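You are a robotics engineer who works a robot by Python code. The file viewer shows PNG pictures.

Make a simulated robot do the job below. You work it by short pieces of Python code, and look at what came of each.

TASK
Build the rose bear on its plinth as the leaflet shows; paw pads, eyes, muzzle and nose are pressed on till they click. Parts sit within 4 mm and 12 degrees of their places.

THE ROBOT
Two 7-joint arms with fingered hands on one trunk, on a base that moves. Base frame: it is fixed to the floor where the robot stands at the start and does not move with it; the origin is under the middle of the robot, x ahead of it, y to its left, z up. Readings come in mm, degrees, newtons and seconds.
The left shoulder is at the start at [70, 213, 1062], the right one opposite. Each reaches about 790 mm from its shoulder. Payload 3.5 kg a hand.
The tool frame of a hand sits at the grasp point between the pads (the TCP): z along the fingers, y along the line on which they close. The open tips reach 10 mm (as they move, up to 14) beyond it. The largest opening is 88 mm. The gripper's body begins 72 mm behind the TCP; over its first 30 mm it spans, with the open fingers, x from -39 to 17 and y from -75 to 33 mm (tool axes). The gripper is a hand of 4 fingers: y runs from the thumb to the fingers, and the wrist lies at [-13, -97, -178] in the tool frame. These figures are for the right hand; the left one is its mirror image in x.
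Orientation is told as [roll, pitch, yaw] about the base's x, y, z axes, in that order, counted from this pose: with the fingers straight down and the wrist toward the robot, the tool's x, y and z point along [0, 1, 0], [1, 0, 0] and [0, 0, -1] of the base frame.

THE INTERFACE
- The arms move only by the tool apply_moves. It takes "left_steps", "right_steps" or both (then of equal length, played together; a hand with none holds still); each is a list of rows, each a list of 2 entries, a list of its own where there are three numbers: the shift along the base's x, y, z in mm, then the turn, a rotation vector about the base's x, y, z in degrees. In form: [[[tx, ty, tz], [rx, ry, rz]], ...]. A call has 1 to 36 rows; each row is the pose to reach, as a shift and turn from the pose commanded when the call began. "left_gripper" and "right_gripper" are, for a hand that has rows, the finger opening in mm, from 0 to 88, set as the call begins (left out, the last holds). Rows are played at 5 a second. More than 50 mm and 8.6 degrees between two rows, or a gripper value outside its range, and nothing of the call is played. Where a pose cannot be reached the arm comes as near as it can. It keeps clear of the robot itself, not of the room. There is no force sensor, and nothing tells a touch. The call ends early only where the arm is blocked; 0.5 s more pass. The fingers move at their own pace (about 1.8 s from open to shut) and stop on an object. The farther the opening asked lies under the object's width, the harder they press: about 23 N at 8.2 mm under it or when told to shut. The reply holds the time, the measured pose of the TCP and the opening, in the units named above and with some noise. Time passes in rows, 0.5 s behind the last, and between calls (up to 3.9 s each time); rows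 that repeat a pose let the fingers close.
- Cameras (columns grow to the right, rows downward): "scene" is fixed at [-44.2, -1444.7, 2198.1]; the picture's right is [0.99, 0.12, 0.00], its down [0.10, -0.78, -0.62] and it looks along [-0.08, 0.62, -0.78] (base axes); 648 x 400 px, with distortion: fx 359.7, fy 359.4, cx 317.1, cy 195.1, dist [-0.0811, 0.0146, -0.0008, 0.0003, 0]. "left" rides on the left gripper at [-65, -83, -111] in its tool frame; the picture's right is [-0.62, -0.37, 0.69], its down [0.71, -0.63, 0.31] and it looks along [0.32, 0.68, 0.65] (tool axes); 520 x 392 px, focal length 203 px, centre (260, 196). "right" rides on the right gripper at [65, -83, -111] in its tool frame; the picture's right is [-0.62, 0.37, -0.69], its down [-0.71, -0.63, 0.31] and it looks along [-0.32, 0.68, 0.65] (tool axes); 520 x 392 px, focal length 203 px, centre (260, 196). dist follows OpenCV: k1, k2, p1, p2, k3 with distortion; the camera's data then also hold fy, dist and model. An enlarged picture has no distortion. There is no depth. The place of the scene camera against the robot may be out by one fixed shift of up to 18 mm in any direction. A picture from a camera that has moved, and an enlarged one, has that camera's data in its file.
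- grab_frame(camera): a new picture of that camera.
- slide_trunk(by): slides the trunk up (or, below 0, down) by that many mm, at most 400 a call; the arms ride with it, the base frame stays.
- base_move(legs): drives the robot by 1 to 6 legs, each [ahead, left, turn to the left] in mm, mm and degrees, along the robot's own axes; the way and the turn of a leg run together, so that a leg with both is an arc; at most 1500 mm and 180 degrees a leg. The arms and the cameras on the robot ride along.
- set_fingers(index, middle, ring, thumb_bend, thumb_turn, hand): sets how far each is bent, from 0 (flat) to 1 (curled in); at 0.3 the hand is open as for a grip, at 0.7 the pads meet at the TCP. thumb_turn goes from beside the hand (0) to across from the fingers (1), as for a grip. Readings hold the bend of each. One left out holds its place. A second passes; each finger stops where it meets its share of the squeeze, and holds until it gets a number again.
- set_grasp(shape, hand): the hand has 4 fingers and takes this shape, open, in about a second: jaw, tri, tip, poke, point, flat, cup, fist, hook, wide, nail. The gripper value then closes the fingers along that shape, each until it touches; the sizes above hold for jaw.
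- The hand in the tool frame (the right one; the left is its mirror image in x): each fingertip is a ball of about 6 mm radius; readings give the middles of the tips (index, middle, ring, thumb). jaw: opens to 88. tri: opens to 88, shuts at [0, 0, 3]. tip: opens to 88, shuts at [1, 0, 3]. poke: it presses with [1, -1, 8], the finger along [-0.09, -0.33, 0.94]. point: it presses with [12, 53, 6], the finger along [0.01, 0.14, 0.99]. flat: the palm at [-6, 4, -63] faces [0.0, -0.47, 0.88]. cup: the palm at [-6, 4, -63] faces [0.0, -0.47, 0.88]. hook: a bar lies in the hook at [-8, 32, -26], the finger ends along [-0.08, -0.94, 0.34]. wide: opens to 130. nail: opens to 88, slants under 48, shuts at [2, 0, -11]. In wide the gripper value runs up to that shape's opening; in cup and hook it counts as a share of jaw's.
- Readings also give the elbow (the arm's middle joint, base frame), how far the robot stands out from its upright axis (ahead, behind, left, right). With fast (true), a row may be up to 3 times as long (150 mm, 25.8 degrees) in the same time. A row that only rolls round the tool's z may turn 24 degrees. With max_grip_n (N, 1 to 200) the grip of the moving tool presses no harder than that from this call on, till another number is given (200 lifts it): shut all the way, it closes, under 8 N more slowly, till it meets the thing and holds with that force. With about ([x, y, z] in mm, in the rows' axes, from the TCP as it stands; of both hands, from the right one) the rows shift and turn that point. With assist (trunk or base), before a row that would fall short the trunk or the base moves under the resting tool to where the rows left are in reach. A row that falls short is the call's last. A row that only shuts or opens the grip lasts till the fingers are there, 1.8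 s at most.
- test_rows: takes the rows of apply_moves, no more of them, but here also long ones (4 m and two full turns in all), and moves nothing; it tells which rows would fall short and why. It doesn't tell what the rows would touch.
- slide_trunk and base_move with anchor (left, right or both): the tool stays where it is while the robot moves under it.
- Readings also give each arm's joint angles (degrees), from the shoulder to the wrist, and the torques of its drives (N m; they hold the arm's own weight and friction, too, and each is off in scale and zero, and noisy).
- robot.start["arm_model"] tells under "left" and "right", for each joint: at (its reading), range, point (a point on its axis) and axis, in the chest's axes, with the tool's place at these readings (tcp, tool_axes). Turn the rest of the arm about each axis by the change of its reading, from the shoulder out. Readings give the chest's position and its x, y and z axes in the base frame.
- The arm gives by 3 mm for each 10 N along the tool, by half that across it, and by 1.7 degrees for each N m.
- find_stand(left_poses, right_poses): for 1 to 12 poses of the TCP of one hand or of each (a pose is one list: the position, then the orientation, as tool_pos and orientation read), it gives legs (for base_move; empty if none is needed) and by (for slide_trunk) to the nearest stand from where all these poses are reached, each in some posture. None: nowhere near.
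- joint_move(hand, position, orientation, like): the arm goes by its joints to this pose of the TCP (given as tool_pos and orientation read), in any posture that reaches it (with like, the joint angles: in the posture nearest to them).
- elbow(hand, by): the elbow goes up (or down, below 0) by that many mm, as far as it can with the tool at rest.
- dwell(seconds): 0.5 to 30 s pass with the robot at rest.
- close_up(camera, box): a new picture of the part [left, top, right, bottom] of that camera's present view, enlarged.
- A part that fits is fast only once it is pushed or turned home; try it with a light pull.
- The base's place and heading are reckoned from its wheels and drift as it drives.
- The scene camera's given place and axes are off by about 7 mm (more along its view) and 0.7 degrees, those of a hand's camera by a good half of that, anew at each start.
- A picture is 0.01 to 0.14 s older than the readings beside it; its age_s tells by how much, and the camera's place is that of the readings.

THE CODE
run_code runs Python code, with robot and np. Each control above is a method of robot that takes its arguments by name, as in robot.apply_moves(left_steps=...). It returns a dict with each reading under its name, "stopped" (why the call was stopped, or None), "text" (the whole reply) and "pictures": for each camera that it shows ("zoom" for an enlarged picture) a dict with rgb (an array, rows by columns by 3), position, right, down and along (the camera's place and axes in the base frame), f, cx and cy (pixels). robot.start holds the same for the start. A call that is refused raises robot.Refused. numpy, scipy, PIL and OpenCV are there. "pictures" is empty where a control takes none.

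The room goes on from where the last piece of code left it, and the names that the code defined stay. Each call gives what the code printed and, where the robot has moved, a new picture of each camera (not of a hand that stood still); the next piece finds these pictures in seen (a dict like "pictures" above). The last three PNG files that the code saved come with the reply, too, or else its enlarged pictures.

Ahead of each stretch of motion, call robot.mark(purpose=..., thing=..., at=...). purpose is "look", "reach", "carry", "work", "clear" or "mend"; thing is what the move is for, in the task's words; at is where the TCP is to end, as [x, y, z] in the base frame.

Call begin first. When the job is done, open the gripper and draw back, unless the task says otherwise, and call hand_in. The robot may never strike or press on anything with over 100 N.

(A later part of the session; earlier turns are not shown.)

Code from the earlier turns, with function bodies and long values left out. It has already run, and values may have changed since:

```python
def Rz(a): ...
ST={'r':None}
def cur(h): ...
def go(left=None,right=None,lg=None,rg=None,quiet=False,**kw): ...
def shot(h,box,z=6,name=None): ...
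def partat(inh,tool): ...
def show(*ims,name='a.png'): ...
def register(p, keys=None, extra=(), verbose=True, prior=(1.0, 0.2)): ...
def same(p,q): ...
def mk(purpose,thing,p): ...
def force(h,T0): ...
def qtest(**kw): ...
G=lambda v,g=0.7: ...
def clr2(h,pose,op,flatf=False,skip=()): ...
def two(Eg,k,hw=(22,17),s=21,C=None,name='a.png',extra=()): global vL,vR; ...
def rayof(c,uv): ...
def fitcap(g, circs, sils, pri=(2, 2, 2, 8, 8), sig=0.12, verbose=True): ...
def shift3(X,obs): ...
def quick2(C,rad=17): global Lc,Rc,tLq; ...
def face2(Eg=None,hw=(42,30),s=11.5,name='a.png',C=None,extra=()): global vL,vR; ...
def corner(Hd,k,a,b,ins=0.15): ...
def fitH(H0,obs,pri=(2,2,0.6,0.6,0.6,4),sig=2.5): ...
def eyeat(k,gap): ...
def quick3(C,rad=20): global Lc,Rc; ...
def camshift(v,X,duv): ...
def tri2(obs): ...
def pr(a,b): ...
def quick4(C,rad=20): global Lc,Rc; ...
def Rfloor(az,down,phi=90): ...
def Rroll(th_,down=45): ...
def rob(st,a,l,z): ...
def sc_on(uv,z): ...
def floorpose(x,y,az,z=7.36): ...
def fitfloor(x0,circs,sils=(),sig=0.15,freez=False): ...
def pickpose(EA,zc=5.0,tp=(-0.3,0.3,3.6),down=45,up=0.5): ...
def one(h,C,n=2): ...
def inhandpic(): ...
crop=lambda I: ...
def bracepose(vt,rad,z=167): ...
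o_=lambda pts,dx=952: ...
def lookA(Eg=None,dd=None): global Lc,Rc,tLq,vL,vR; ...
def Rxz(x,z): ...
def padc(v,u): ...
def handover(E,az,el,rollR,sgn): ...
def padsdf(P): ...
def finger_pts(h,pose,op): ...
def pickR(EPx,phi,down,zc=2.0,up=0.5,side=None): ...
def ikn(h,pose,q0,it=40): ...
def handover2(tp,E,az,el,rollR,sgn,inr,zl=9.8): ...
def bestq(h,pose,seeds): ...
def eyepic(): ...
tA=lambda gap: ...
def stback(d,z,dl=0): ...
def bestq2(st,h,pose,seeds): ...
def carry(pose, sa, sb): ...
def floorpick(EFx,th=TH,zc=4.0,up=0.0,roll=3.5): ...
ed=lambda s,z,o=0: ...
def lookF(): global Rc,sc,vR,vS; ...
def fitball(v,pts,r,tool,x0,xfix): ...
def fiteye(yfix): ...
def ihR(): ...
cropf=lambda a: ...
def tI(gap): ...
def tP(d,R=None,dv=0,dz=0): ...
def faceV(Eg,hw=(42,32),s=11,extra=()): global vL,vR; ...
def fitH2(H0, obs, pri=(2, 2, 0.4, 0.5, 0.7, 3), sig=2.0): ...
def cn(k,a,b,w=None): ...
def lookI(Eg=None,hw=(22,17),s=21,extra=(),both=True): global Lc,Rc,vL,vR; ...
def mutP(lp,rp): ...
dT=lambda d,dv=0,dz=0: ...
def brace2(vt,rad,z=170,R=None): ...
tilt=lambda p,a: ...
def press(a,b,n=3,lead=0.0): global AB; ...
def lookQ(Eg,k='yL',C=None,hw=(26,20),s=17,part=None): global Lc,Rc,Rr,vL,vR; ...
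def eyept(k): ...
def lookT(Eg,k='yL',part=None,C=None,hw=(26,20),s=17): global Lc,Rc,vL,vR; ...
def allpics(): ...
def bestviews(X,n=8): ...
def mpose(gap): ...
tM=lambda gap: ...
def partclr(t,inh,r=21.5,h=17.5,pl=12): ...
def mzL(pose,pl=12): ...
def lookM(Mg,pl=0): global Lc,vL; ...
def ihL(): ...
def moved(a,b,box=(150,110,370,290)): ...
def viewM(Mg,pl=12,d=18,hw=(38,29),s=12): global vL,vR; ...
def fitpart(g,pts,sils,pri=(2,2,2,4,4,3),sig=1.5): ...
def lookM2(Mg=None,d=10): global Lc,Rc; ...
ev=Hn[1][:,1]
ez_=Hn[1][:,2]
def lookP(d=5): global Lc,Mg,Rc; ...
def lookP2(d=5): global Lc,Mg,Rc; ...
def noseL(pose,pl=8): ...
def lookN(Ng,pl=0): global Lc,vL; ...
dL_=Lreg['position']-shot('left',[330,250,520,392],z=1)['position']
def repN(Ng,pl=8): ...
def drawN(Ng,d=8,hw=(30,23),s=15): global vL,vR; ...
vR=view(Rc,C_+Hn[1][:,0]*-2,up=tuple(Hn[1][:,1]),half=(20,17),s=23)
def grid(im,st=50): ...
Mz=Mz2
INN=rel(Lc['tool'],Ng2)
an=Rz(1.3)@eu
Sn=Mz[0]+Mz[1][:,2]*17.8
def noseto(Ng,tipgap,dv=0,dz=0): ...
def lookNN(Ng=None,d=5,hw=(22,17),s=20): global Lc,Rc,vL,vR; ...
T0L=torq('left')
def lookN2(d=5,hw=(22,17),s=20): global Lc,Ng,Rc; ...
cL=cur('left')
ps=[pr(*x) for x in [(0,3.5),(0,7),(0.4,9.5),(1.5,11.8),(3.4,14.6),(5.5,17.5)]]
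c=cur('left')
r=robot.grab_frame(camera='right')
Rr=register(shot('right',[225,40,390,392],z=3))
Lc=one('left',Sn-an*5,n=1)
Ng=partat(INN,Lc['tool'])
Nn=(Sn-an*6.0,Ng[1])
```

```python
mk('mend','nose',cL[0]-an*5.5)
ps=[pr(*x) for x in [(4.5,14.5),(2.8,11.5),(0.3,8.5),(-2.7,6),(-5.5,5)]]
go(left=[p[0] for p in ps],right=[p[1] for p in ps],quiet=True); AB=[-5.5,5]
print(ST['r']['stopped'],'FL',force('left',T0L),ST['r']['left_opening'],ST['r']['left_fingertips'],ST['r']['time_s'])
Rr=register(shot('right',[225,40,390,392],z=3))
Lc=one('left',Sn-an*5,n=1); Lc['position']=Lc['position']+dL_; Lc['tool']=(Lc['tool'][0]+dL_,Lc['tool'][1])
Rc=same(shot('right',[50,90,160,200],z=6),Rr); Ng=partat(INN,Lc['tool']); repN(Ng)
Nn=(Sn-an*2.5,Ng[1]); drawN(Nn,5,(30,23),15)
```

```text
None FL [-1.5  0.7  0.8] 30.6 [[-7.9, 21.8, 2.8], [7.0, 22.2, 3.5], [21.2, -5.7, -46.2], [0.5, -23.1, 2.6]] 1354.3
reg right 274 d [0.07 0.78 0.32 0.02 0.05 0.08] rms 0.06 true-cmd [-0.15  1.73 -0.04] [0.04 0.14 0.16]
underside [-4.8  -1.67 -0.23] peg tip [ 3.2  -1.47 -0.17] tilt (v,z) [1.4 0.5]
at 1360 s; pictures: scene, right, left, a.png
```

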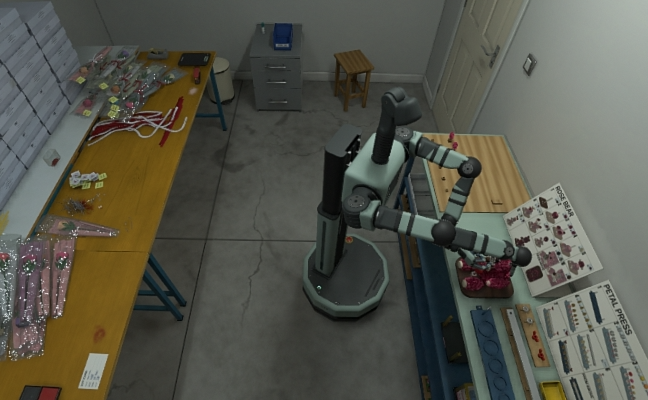

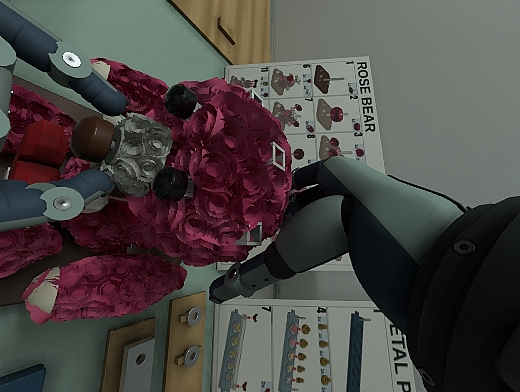

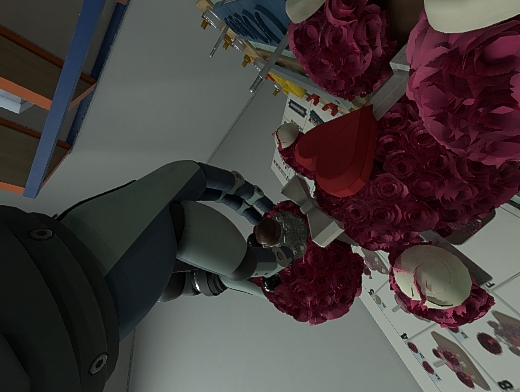

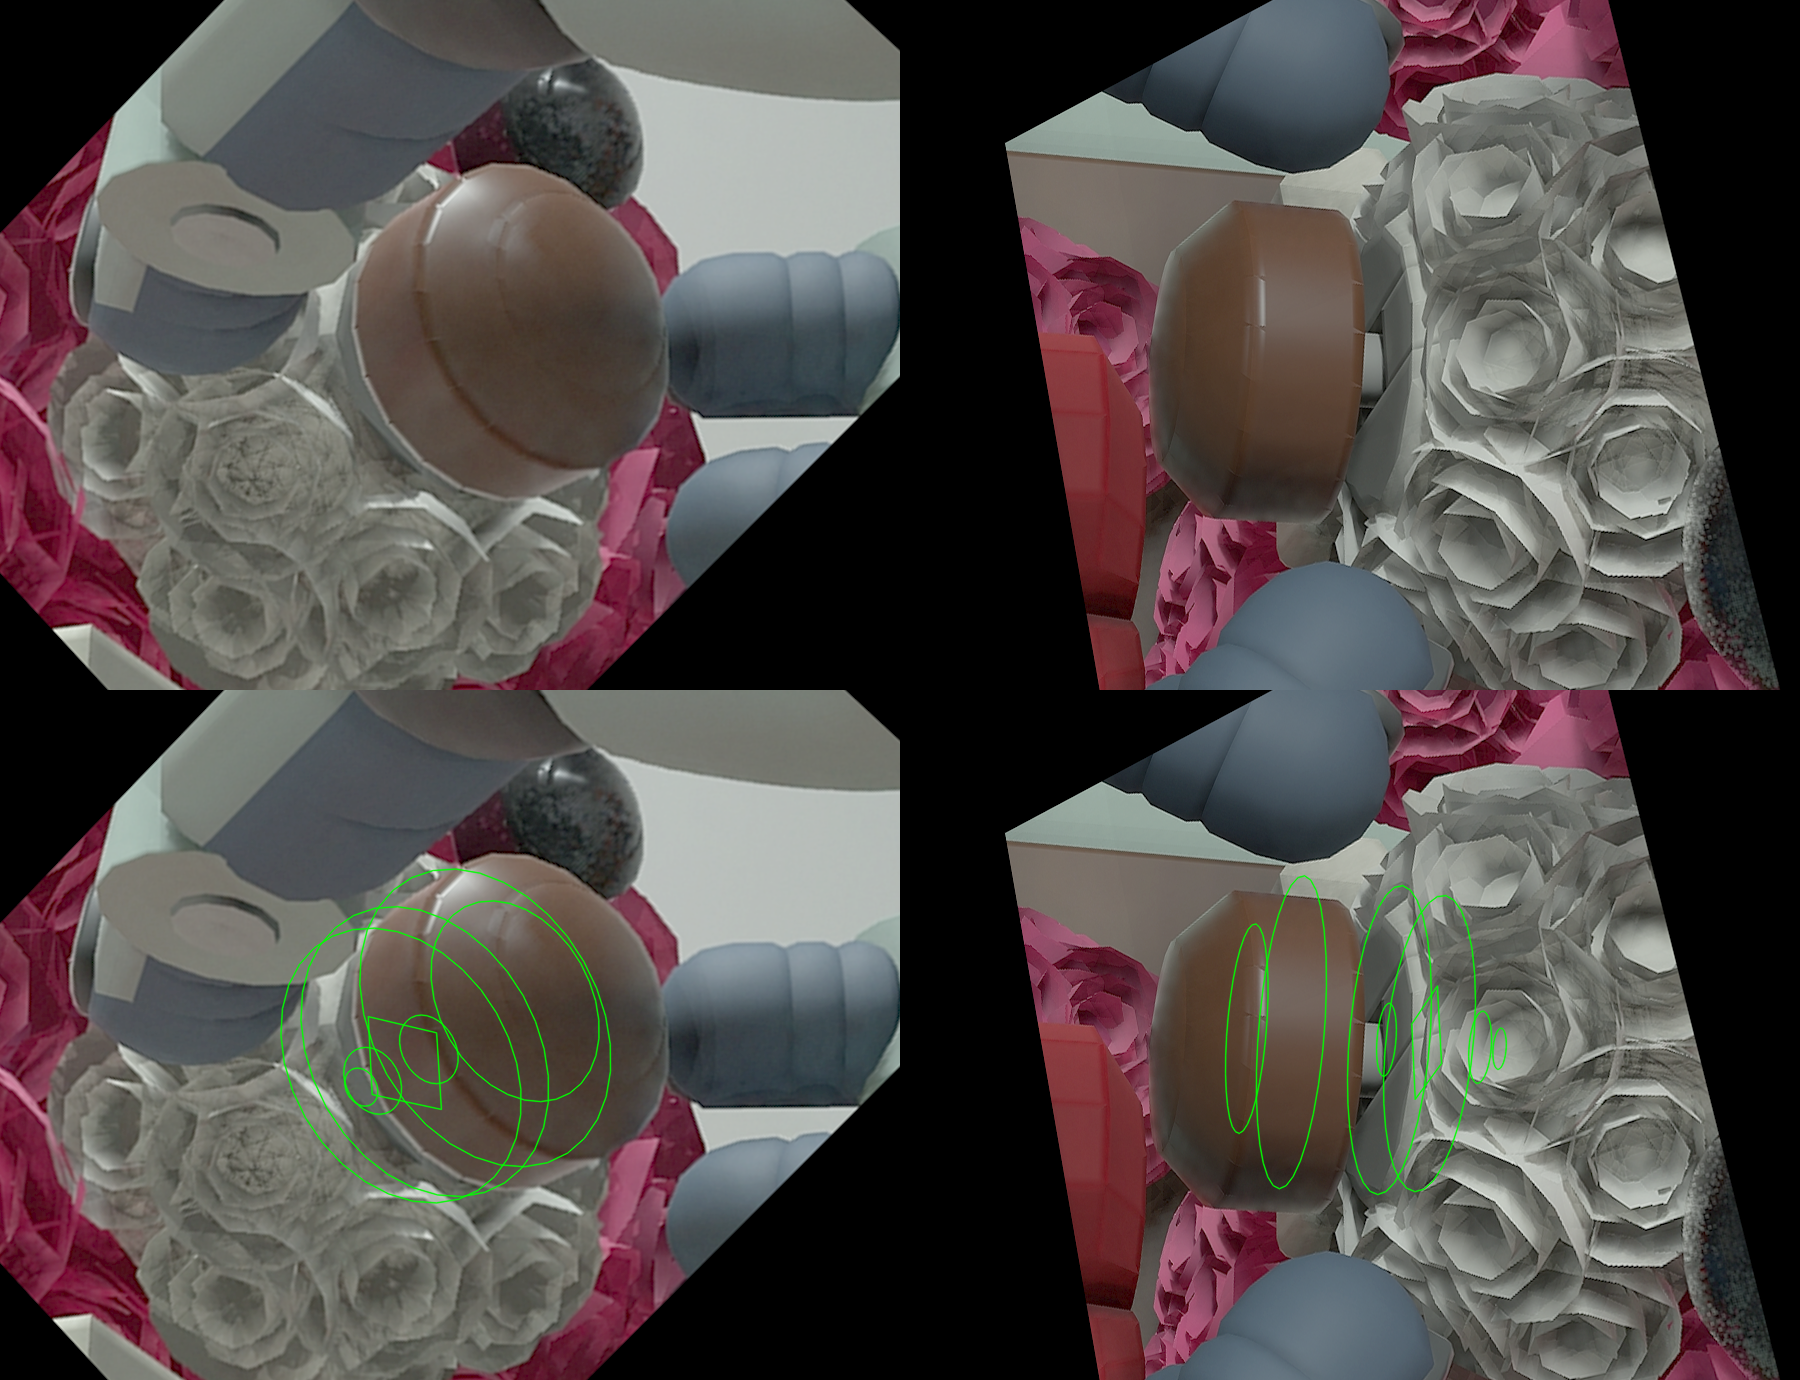

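```python
c=cur('left'); c1=(c[0]-an*5.4+ez_*1.2+ev*0.4,c[1]); mk('mend','nose',c1[0])
go(left=[((c[0]+c1[0])/2,c[1]),c1],quiet=True)
go(left=[c1],lg=0,max_grip_n=10,quiet=True)
print(ST['r']['stopped'],'FL',force('left',T0L),ST['r']['left_opening'],ST['r']['left_fingertips'],ST['r']['time_s'])
Sn=Sn-an*3.6; Mz=(Mz[0]-an*3.6,Mz[1])
Lc=one('left',Sn-an*5,n=1); Lc['position']=Lc['position']+dL_; Lc['tool']=(Lc['tool'][0]+dL_,Lc['tool'][1])
Rc=same(shot('right',[40,90,150,200],z=6),Rr); Ng=partat(INN,Lc['tool']); repN(Ng)
Nn=(Sn-an*3,Ng[1]); drawN(Nn,5,(26,20),17)
```

```text
None FL [-1.  -0.5 -0.1] 15.4 [[-7.9, 13.8, 2.9], [7.0, 14.2, 3.4], [21.2, -5.9, -50.4], [0.1, -12.1, 2.2]] 1363.3
underside [-6.28 -1.36  1.81] peg tip [ 1.72 -1.17  1.87] tilt (v,z) [1.3 0.4]
at 1366 s; pictures: scene, left, a.png
```

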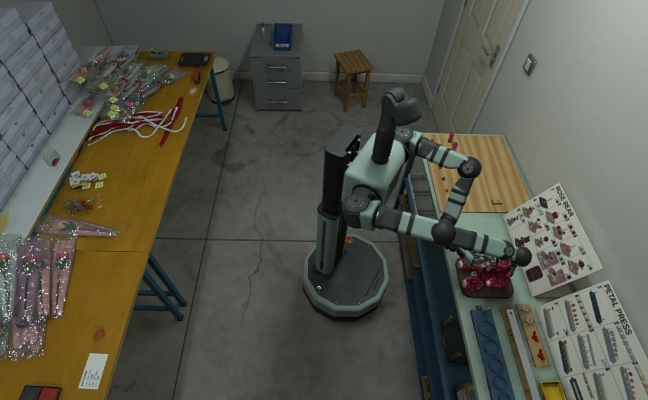

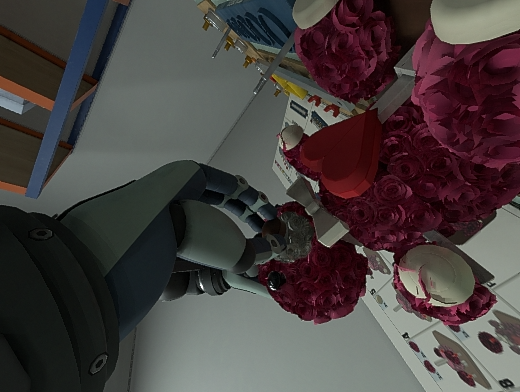

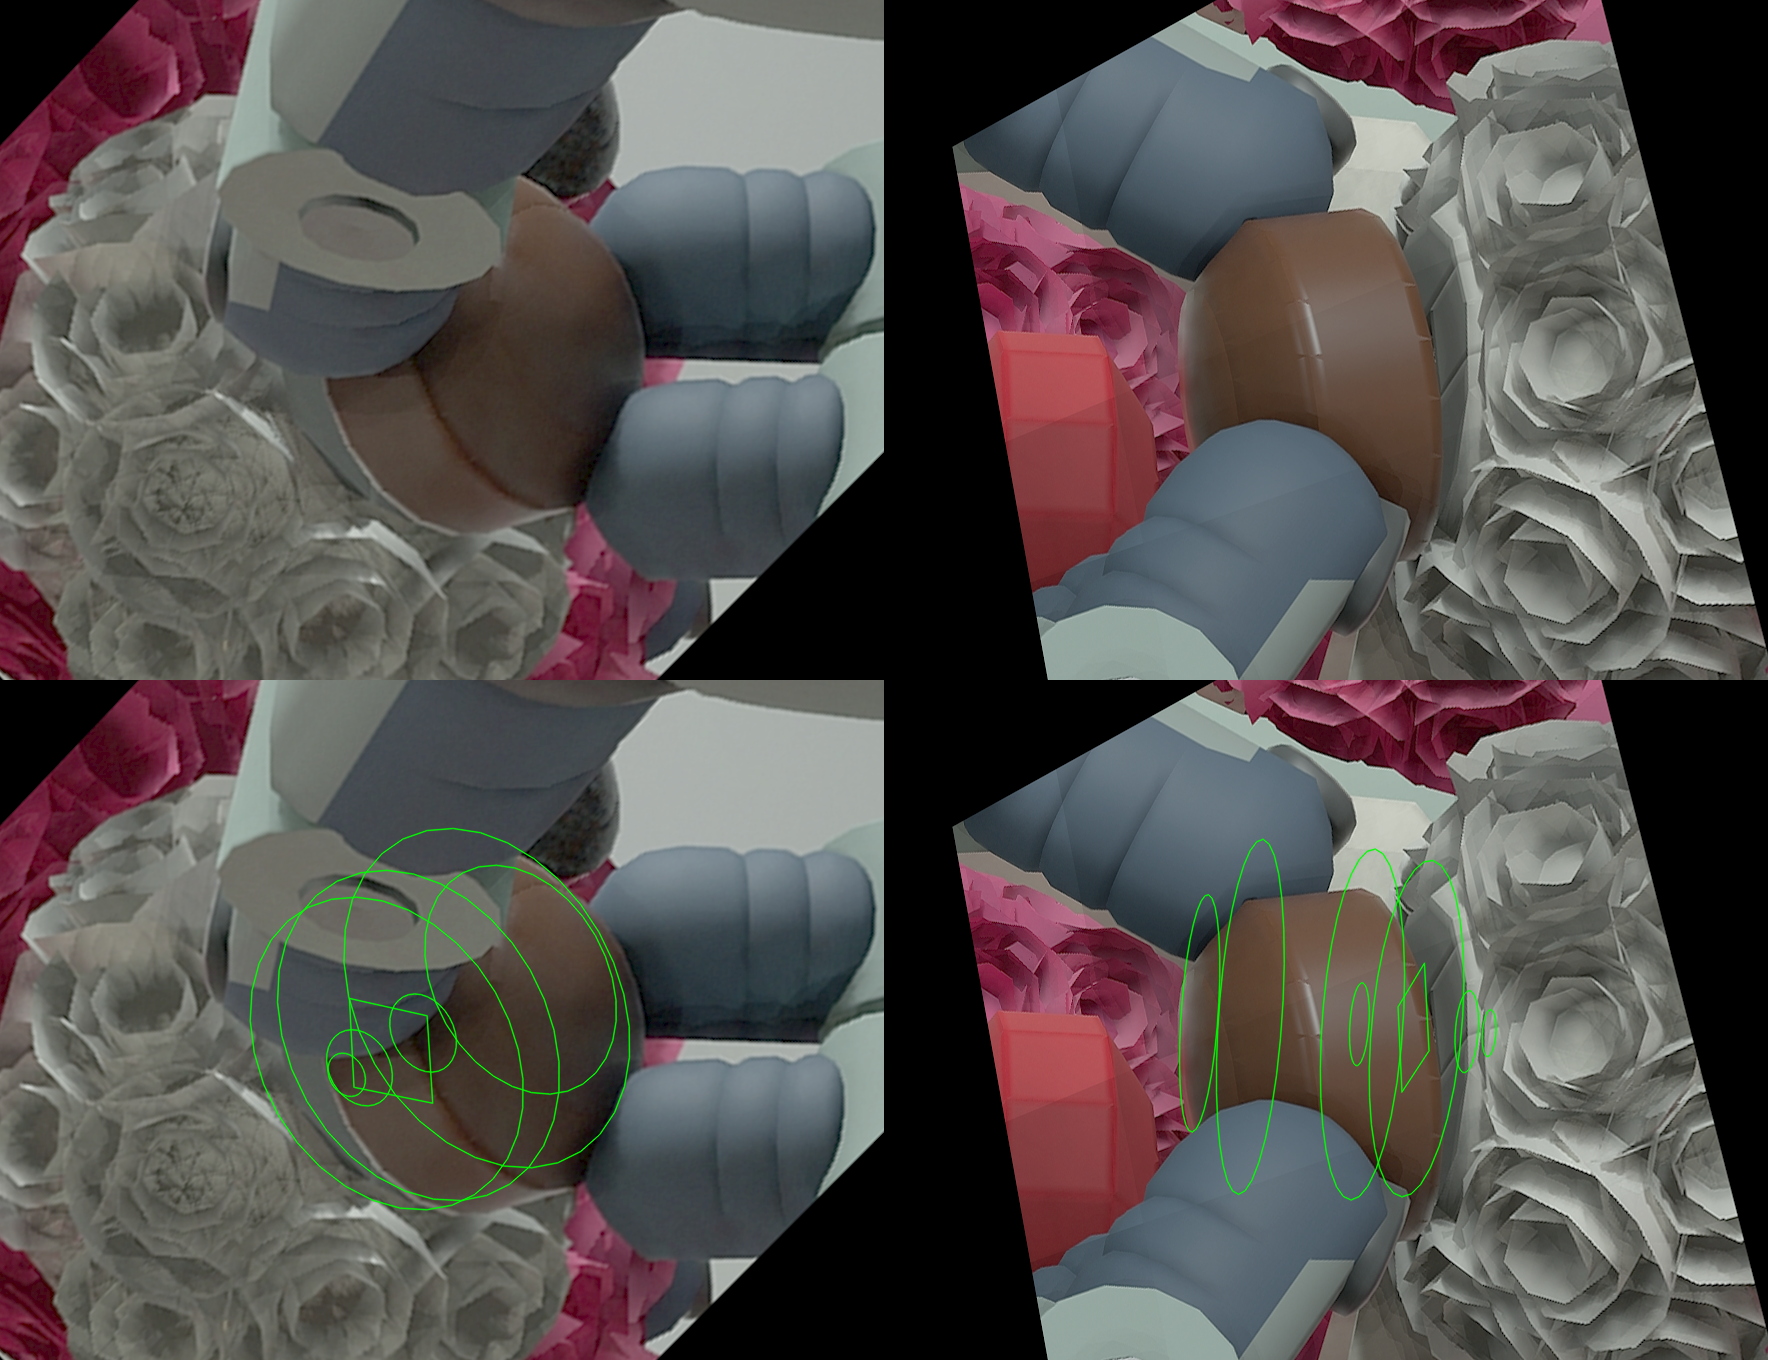

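```python
c=cur('left'); mk('work','nose',c[0]+an*14)
go(left=[(c[0]+an*1.0+ev*0.8,c[1]),(c[0]+an*2.0+ev*1.5-ez_*0.4,c[1])],lg=0,max_grip_n=16,quiet=True)
cL=cur('left')
ps=[pr(*x) for x in [(0,9),(0.6,12.5),(2.3,15.4),(4.5,18.2),(6.8,21)]]
go(left=[p[0] for p in ps],right=[p[1] for p in ps],quiet=True); AB=[6.8,21]
print(ST['r']['stopped'],'FL',force('left',T0L),ST['r']['left_opening'],ST['r']['left_fingertips'],ST['r']['time_s'])
lookN2()
```

```text
None FL [10.4  1.6  1.3] 14.1 [[-6.5, 11.1, 2.0], [7.0, 13.0, 2.2], [21.2, -3.9, -55.1], [0.8, -12.5, 2.5]] 1369.3
underside [-3.04 -1.    1.05] peg tip [ 4.96 -0.89  1.06] tilt (v,z) [0.8 0. ]
at 1369 s; pictures: scene, right, a.png
```

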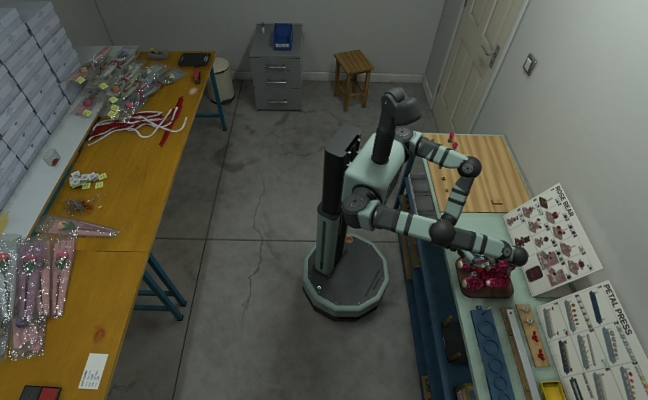

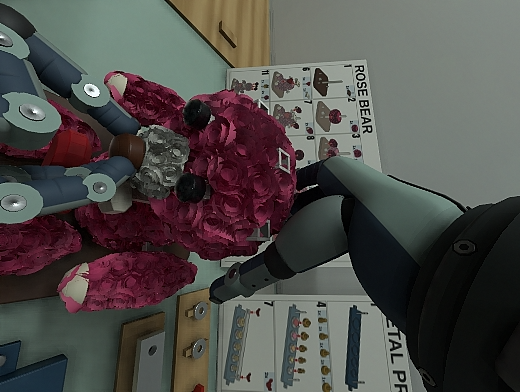

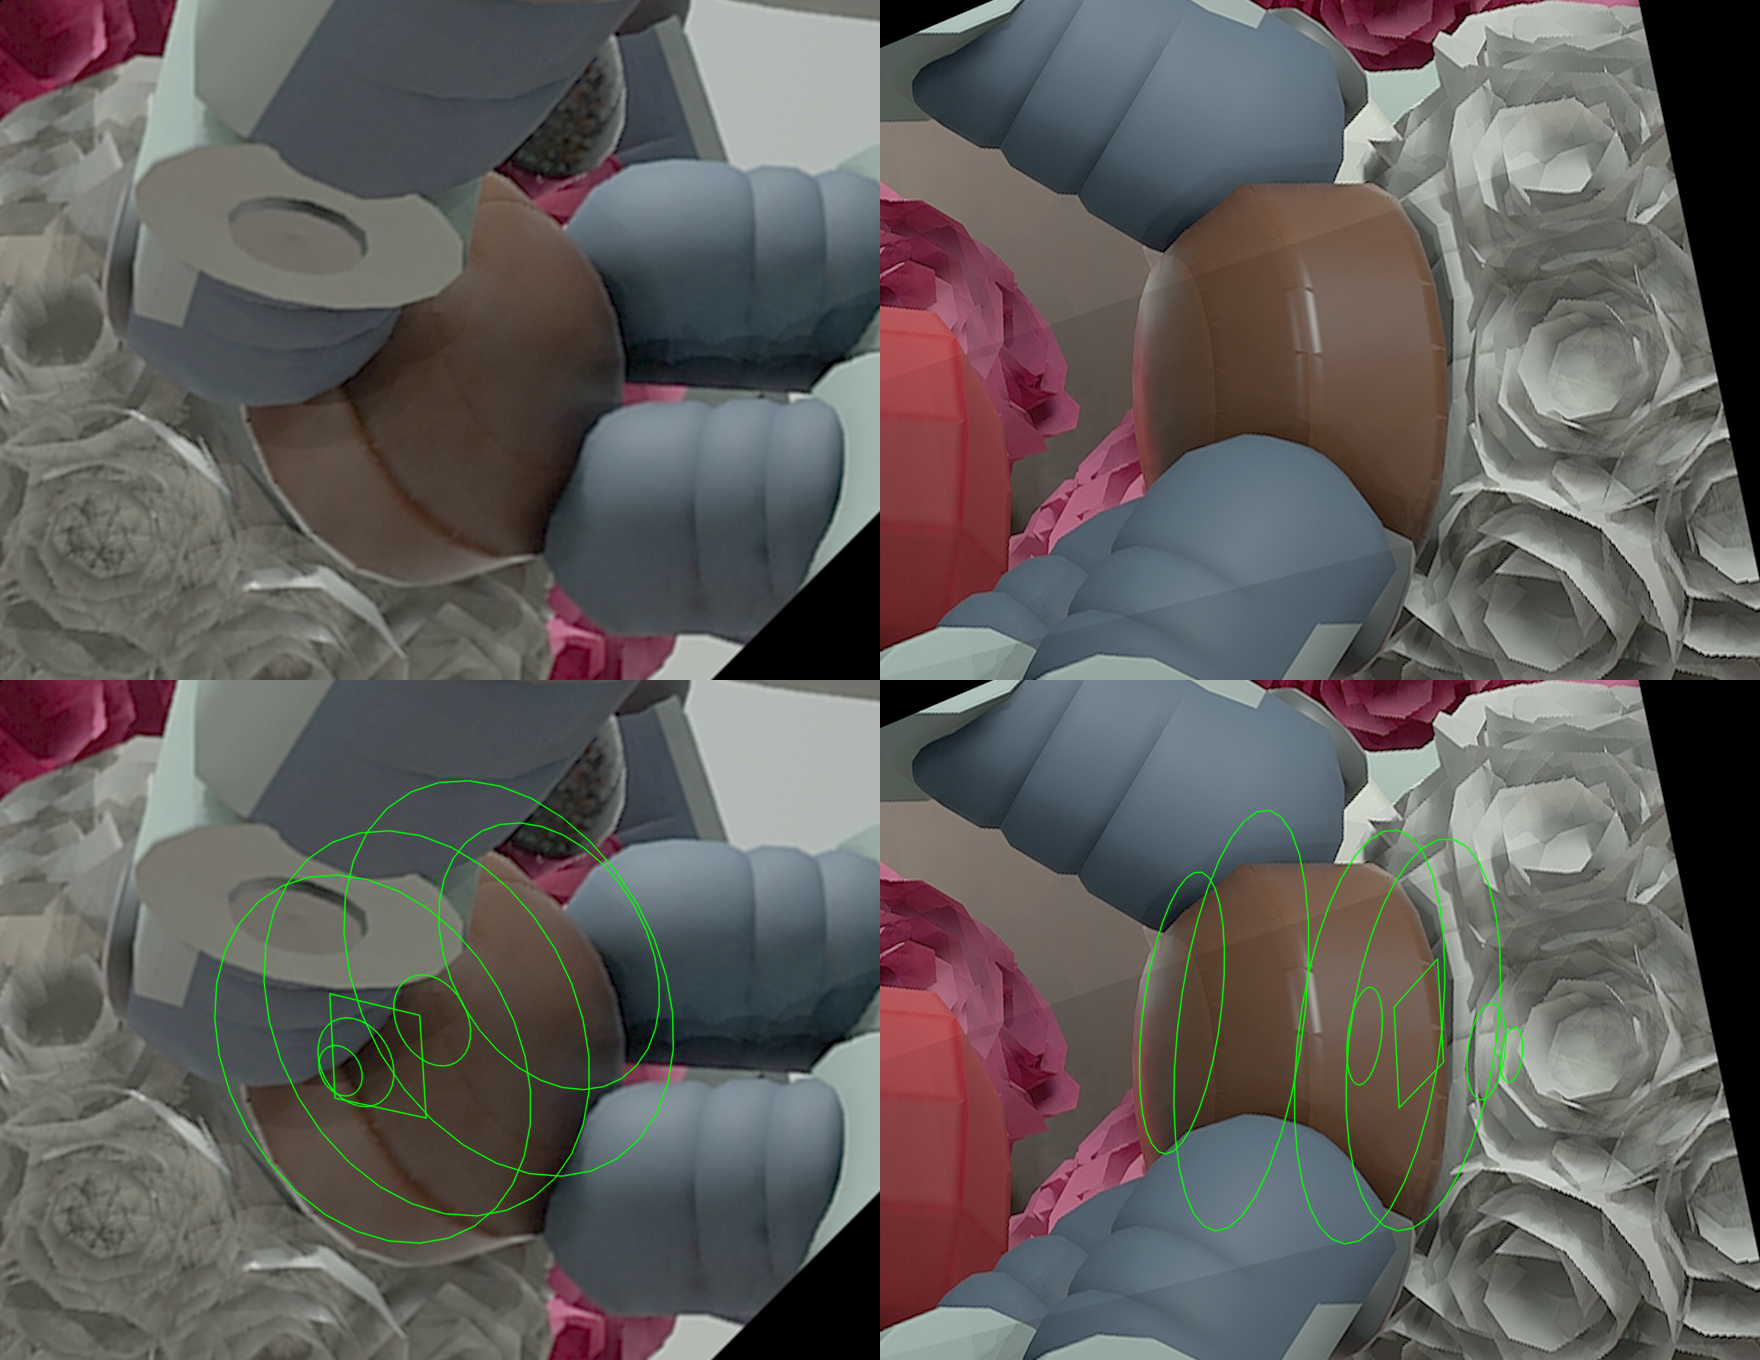

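```python
def prY(a,b,yaw):
    l,r=pr(a,b); piv=l[0]+l[1]@np.array([0,0,6.]); Ry=Rz(yaw)
    return (piv+Ry@(l[0]-piv),Ry@l[1]),r
ps=[prY(*x) for x in [(8.4,22.8,-1),(10.1,24.7,-2),(11.8,26.6,-3),(13.6,28.5,-4)]]
print(qtest(left=[p[0] for p in ps],right=[p[1] for p in ps]), clr2('left',ps[-1][0],15,skip=('muzzleH',)))
go(left=[p[0] for p in ps],right=[p[1] for p in ps],quiet=True); AB=[13.6,28.5]
print(ST['r']['stopped'],'FL',force('left',T0L),ST['r']['left_opening'],ST['r']['left_fingertips'],ST['r']['time_s'])
lookN2()
```

```text
(True, 'test: every row is in reach') (5.6, 'head')
None FL [22.3 -1.9 -0.7] 14.0 [[-8.1, 10.6, 2.0], [8.0, 13.4, 1.3], [21.2, -3.9, -55.1], [1.1, -11.6, 1.8]] 1370.4
underside [-0.12 -0.13 -0.54] peg tip [ 7.86 -0.59 -0.59] tilt (v,z) [-3.3 -0.4]
at 1374 s; pictures: scene, right, left, a.png
```

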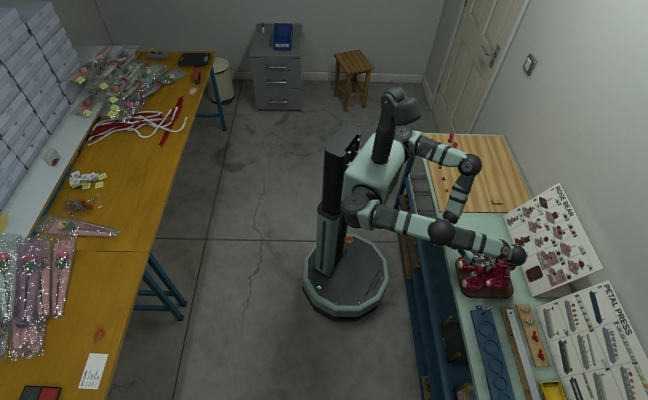

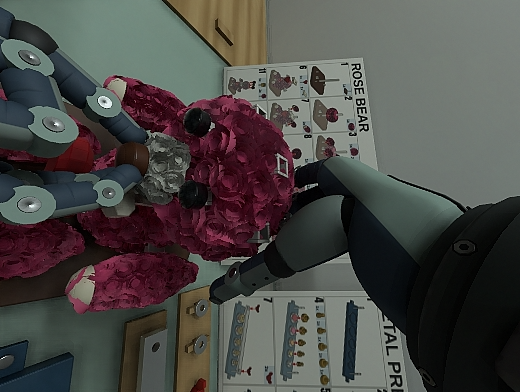

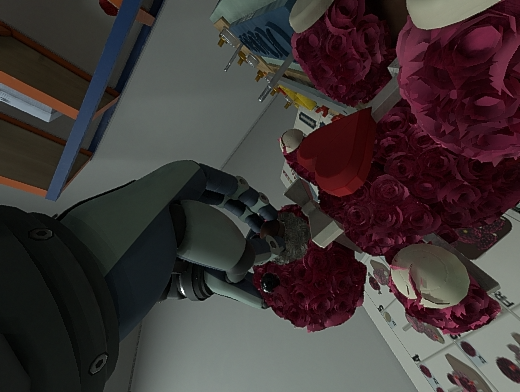

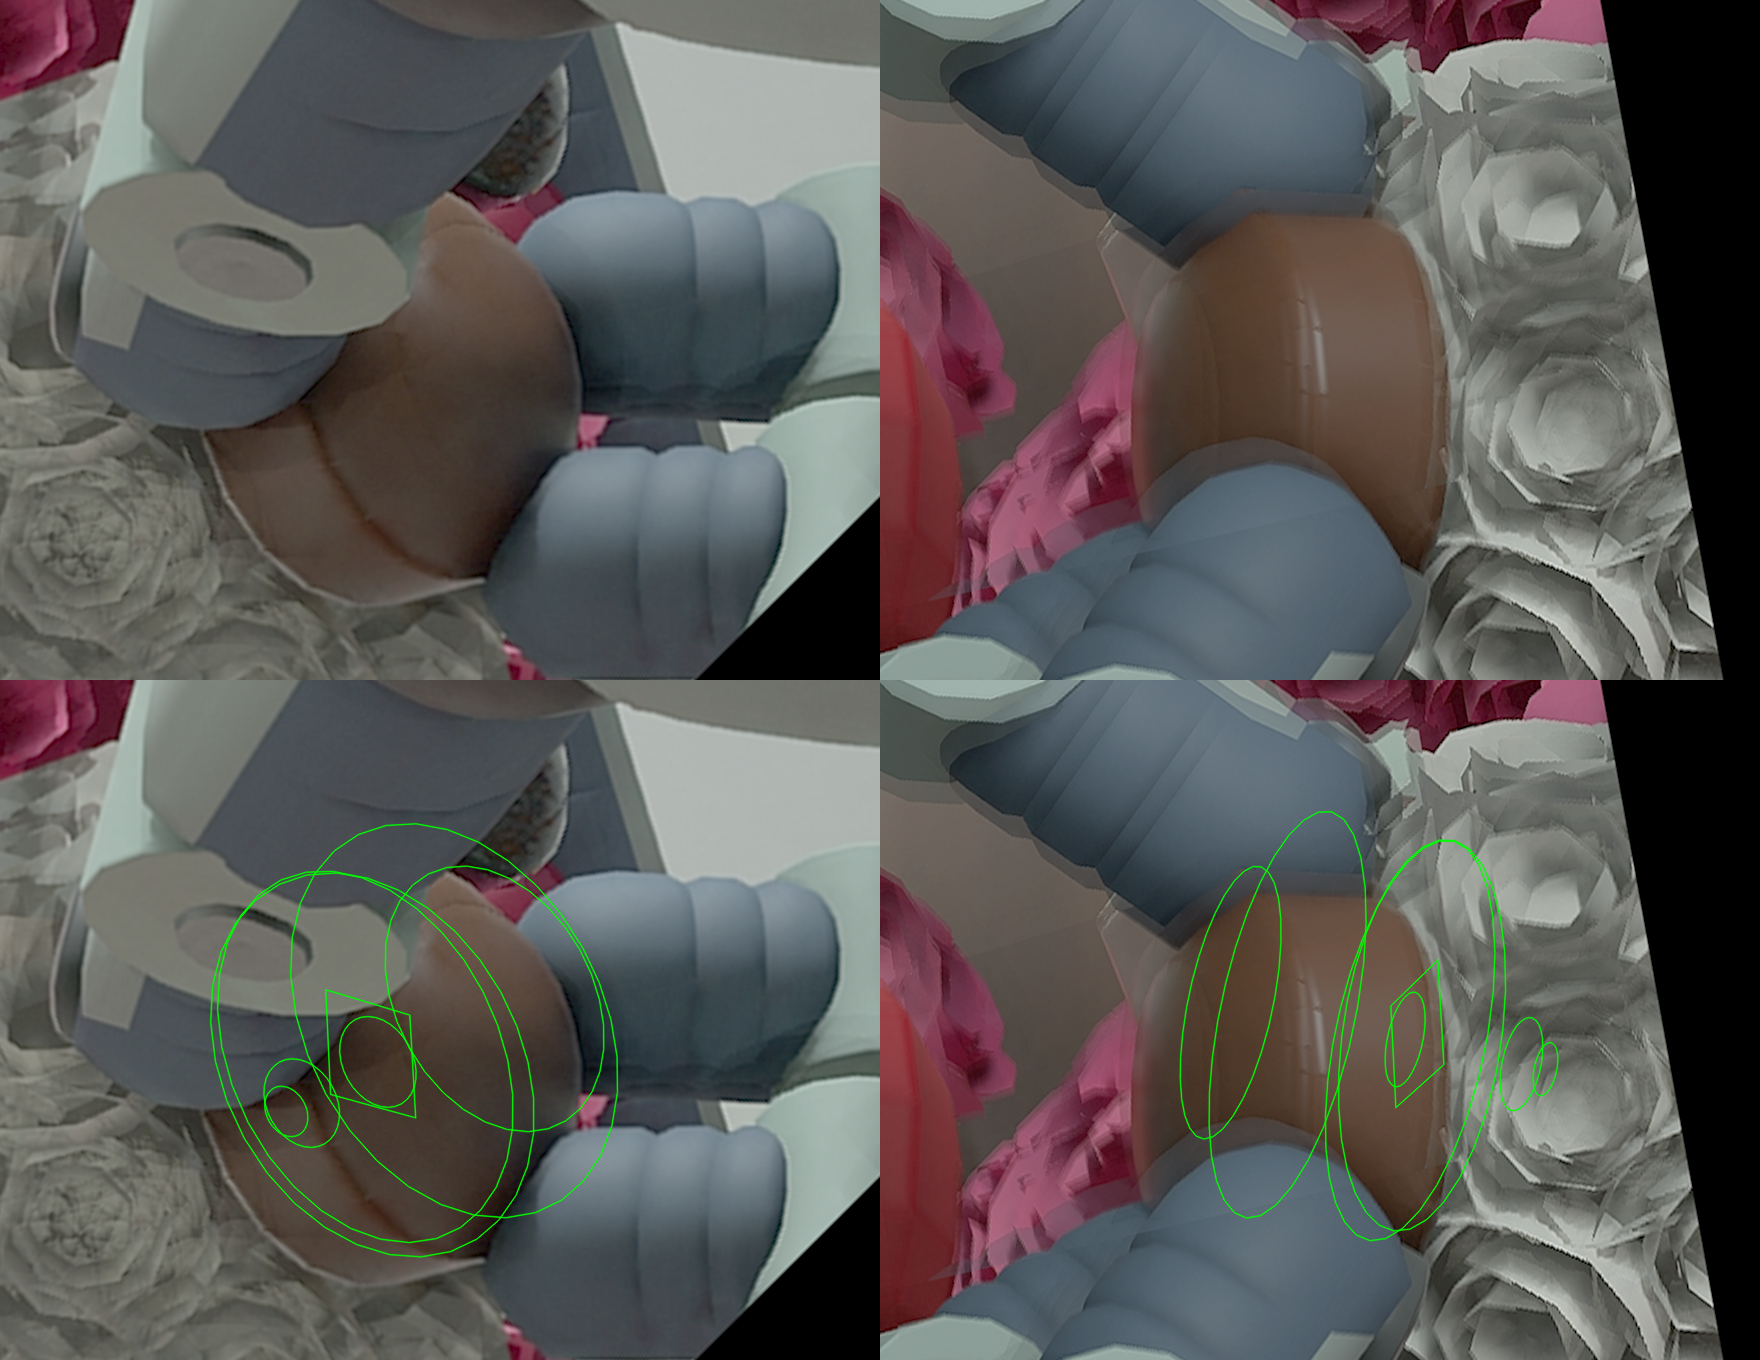

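```python
ps=[prY(a,b,-4) for a,b in [(10.3,24.3),(7,19.5),(4.2,15),(3,11),(2.6,7),(2.6,3.6)]]
go(left=[p[0] for p in ps],right=[p[1] for p in ps],quiet=True); AB=[2.6,3.6]
print(ST['r']['stopped'],'FL',force('left',T0L),ST['r']['time_s'])
Rr=register(shot('right',[225,40,390,392],z=3)); Ng=lookNN(); vRB=vR
```

```text
None FL [ 4.   0.6 -0.8] 1377.5
reg right 280 d [-0.44 -0.39 -0.42  0.04  0.07  0.11] rms 0.11 true-cmd [-1.78  0.27 -0.01] [0.06 0.15 0.11]
underside [-3.35 -0.59  1.3 ] peg tip [ 4.64 -0.99  1.32] tilt (v,z) [-2.9  0.2]
at 1378 s; pictures: scene, right, a.png
```

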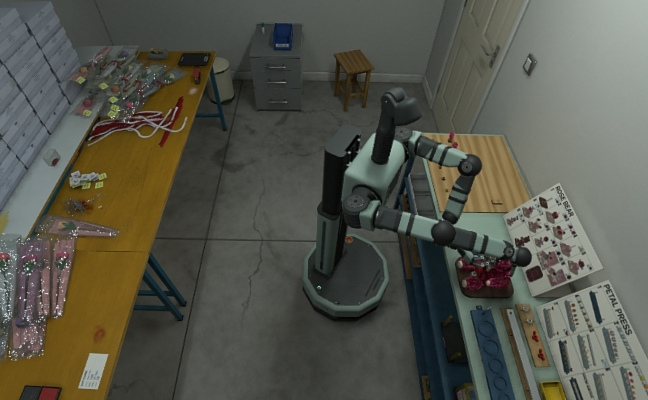

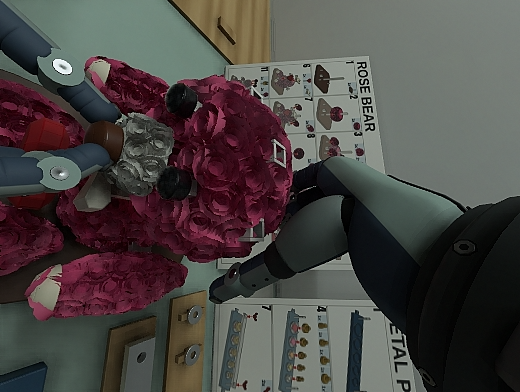

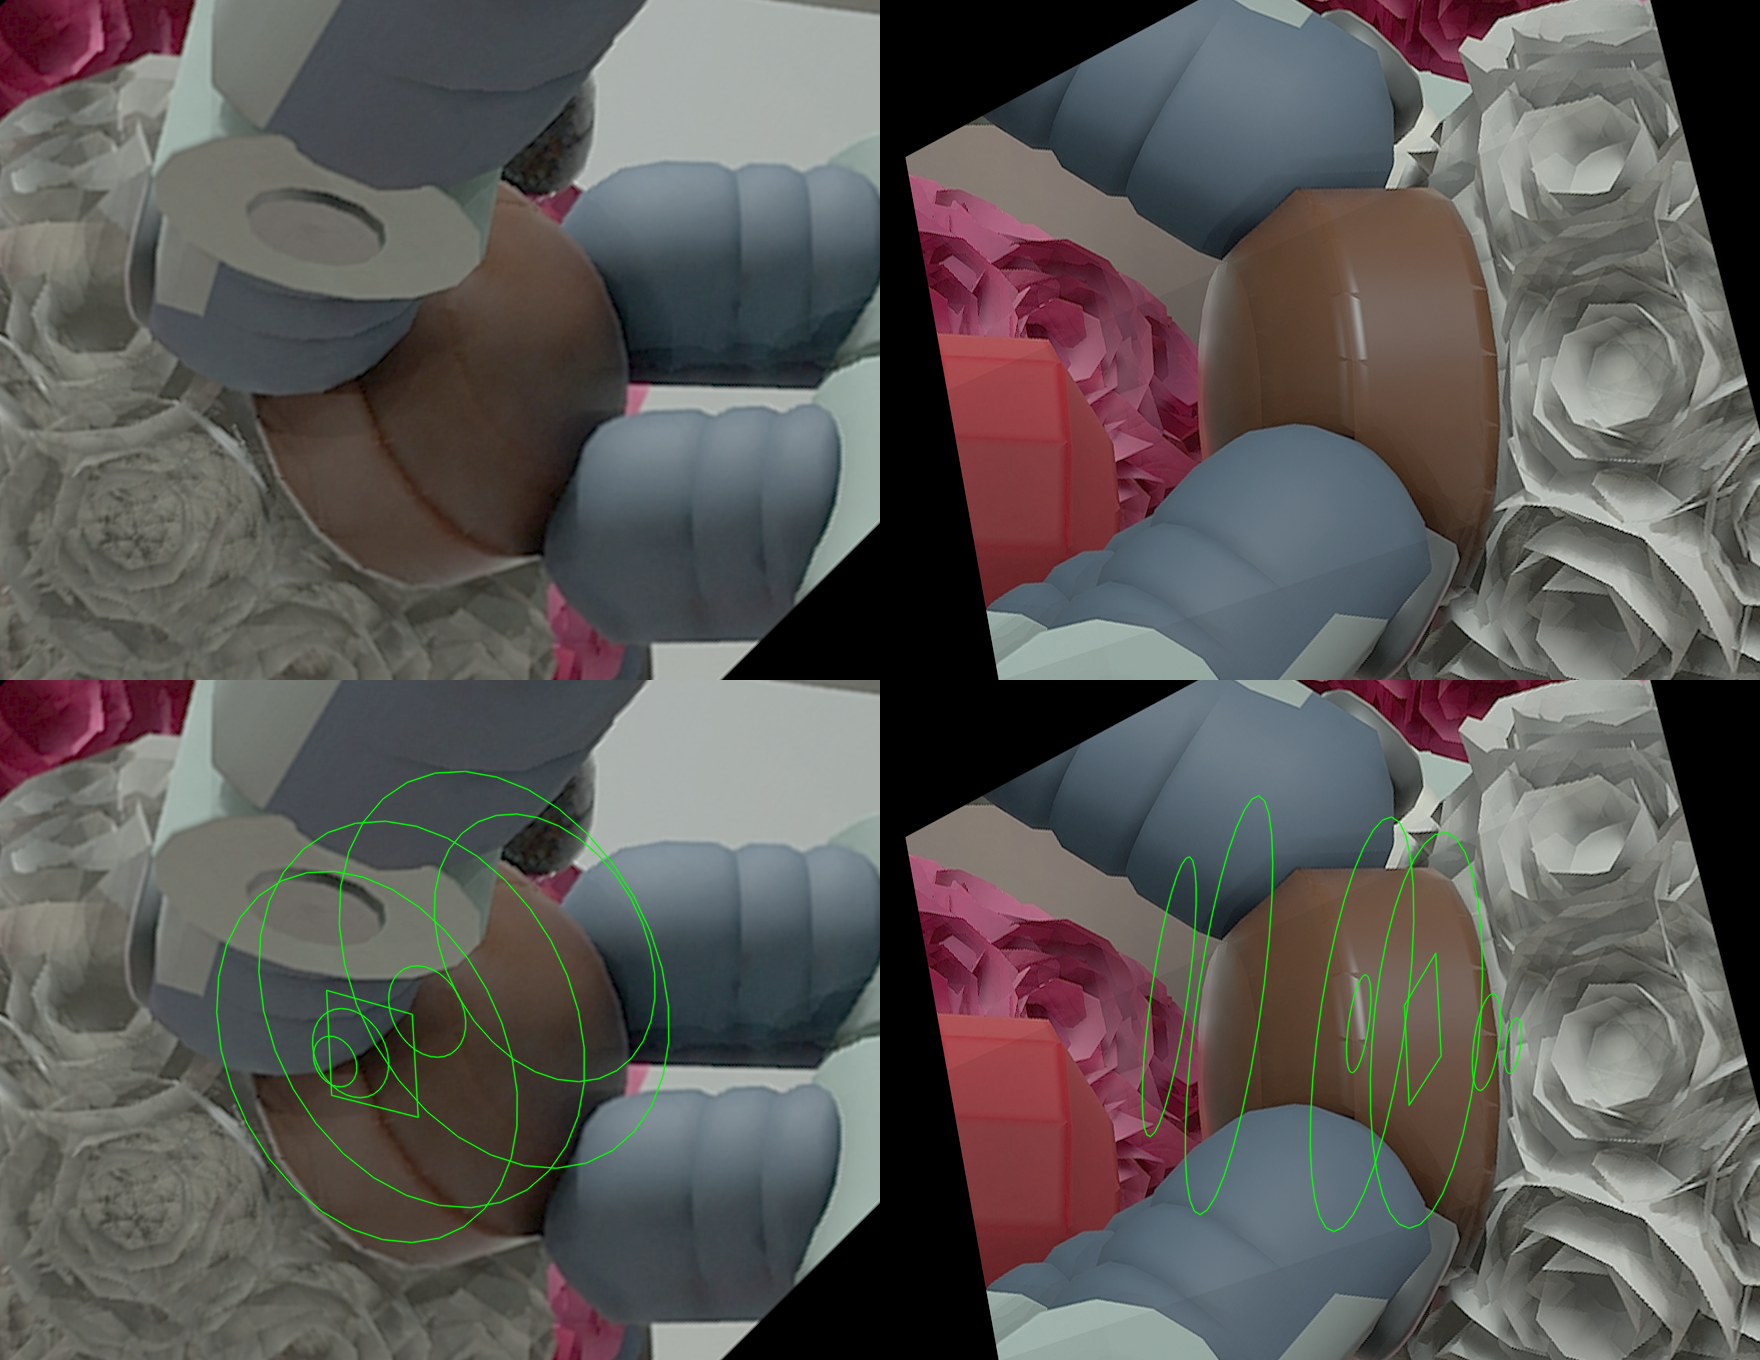

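```python
c=cur('left'); mk('work','nose',c[0]-an*5)
go(left=[(c[0]-an*0.5,c[1]),(c[0]-an*1.2,c[1]),(c[0]-an*3.2-ev*0.2,c[1]),(c[0]-an*5.4-ev*0.3,c[1])],lg=0,max_grip_n=4,quiet=True)
print(ST['r']['stopped'],'FL',force('left',T0L),ST['r']['left_opening']); Ng=lookNN()
show(G(vRB,0.6),G(vR,0.6))
```

```text
None FL [-0.  -1.  -1.9] 13.1
underside [-7.48  0.01  1.45] peg tip [ 0.51 -0.36  1.48] tilt (v,z) [-2.7  0.2]
at 1383 s; pictures: scene, left, a.png
```

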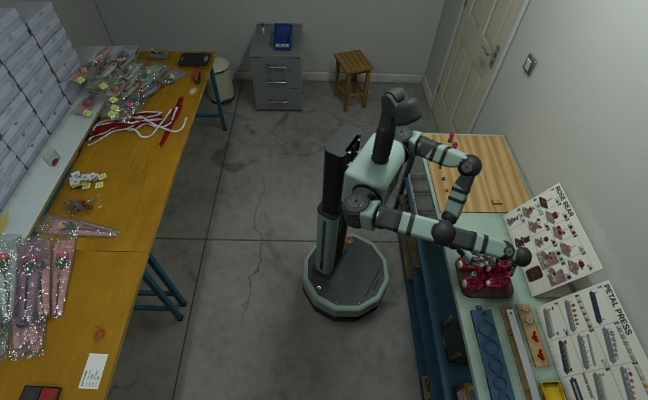

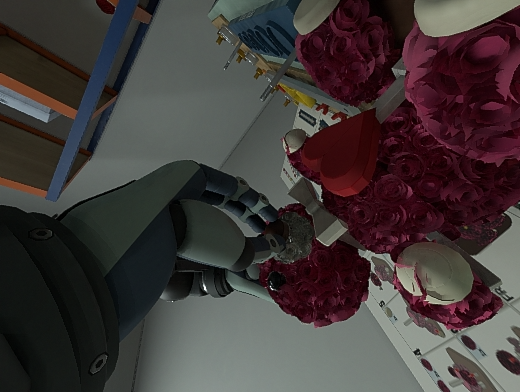

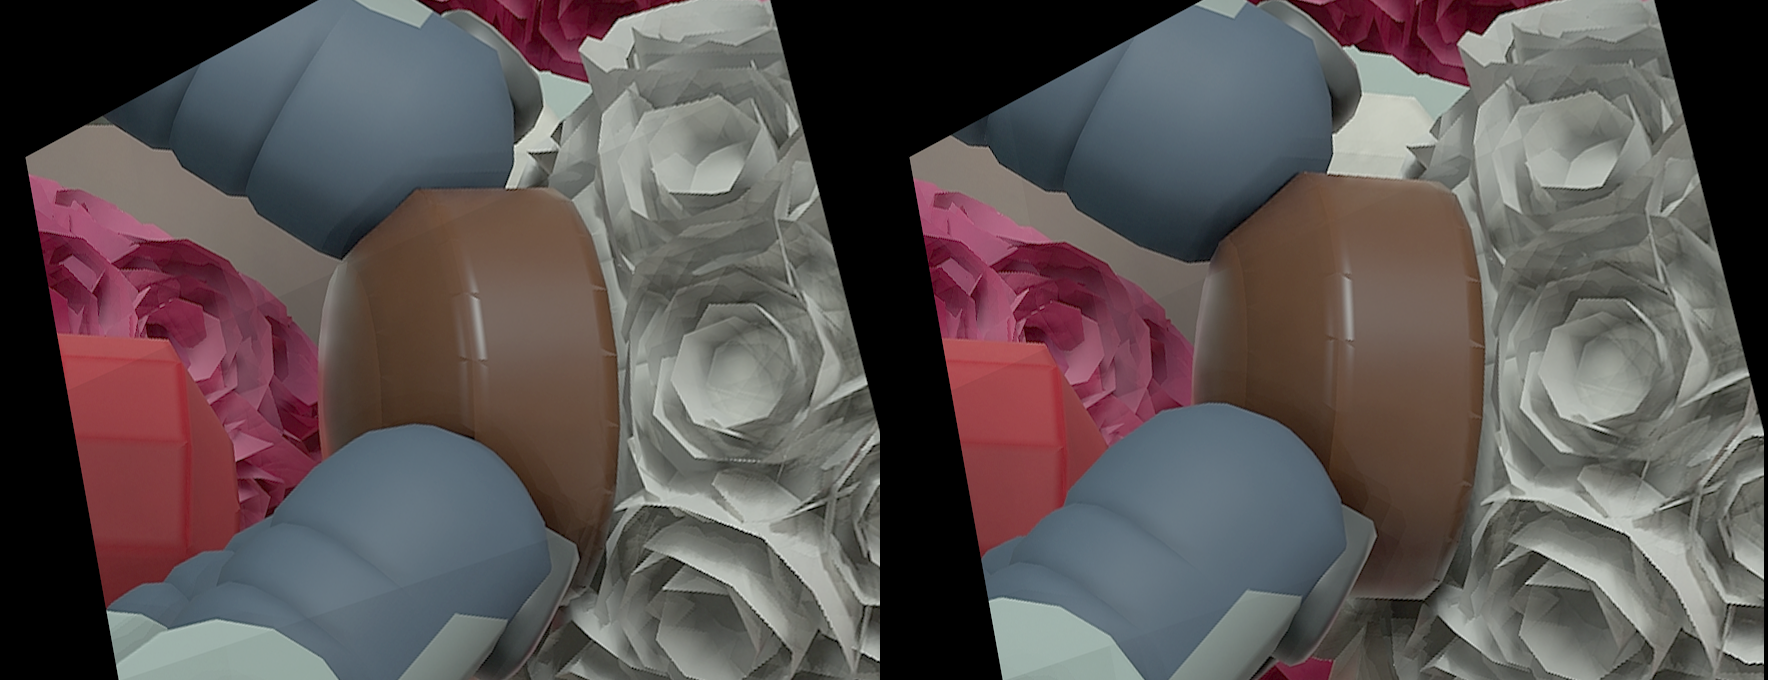

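```python
c=cur('left'); piv=c[0]+c[1]@np.array([0,0,10.]); R1_=Rz(4)@c[1]; c1=(piv+Rz(4)@(c[0]-piv)+an*6.0-ev*0.6,R1_)
mk('work','nose',c1[0])
go(left=[c,(c[0]*0.55+c1[0]*0.45,Rz(2)@c[1]),c1],lg=30,max_grip_n=16,quiet=True)
go(left=[c1],lg=0,max_grip_n=4,quiet=True)
print(ST['r']['stopped'],'FL',force('left',T0L),ST['r']['left_opening'],ST['r']['left_fingertips']); Ng=lookNN(); vRB=vR
```

```text
None FL [ 0.5  1.1 -1.5] 15.4 [[-7.1, 11.1, 3.2], [8.6, 14.1, 3.6], [20.5, -5.3, -50.7], [0.1, -16.1, 1.5]]
underside [-1.97 -1.27  1.7 ] peg tip [ 6.03 -1.1   1.74] tilt (v,z) [1.2 0.3]
at 1391 s; pictures: scene, left, a.png
```

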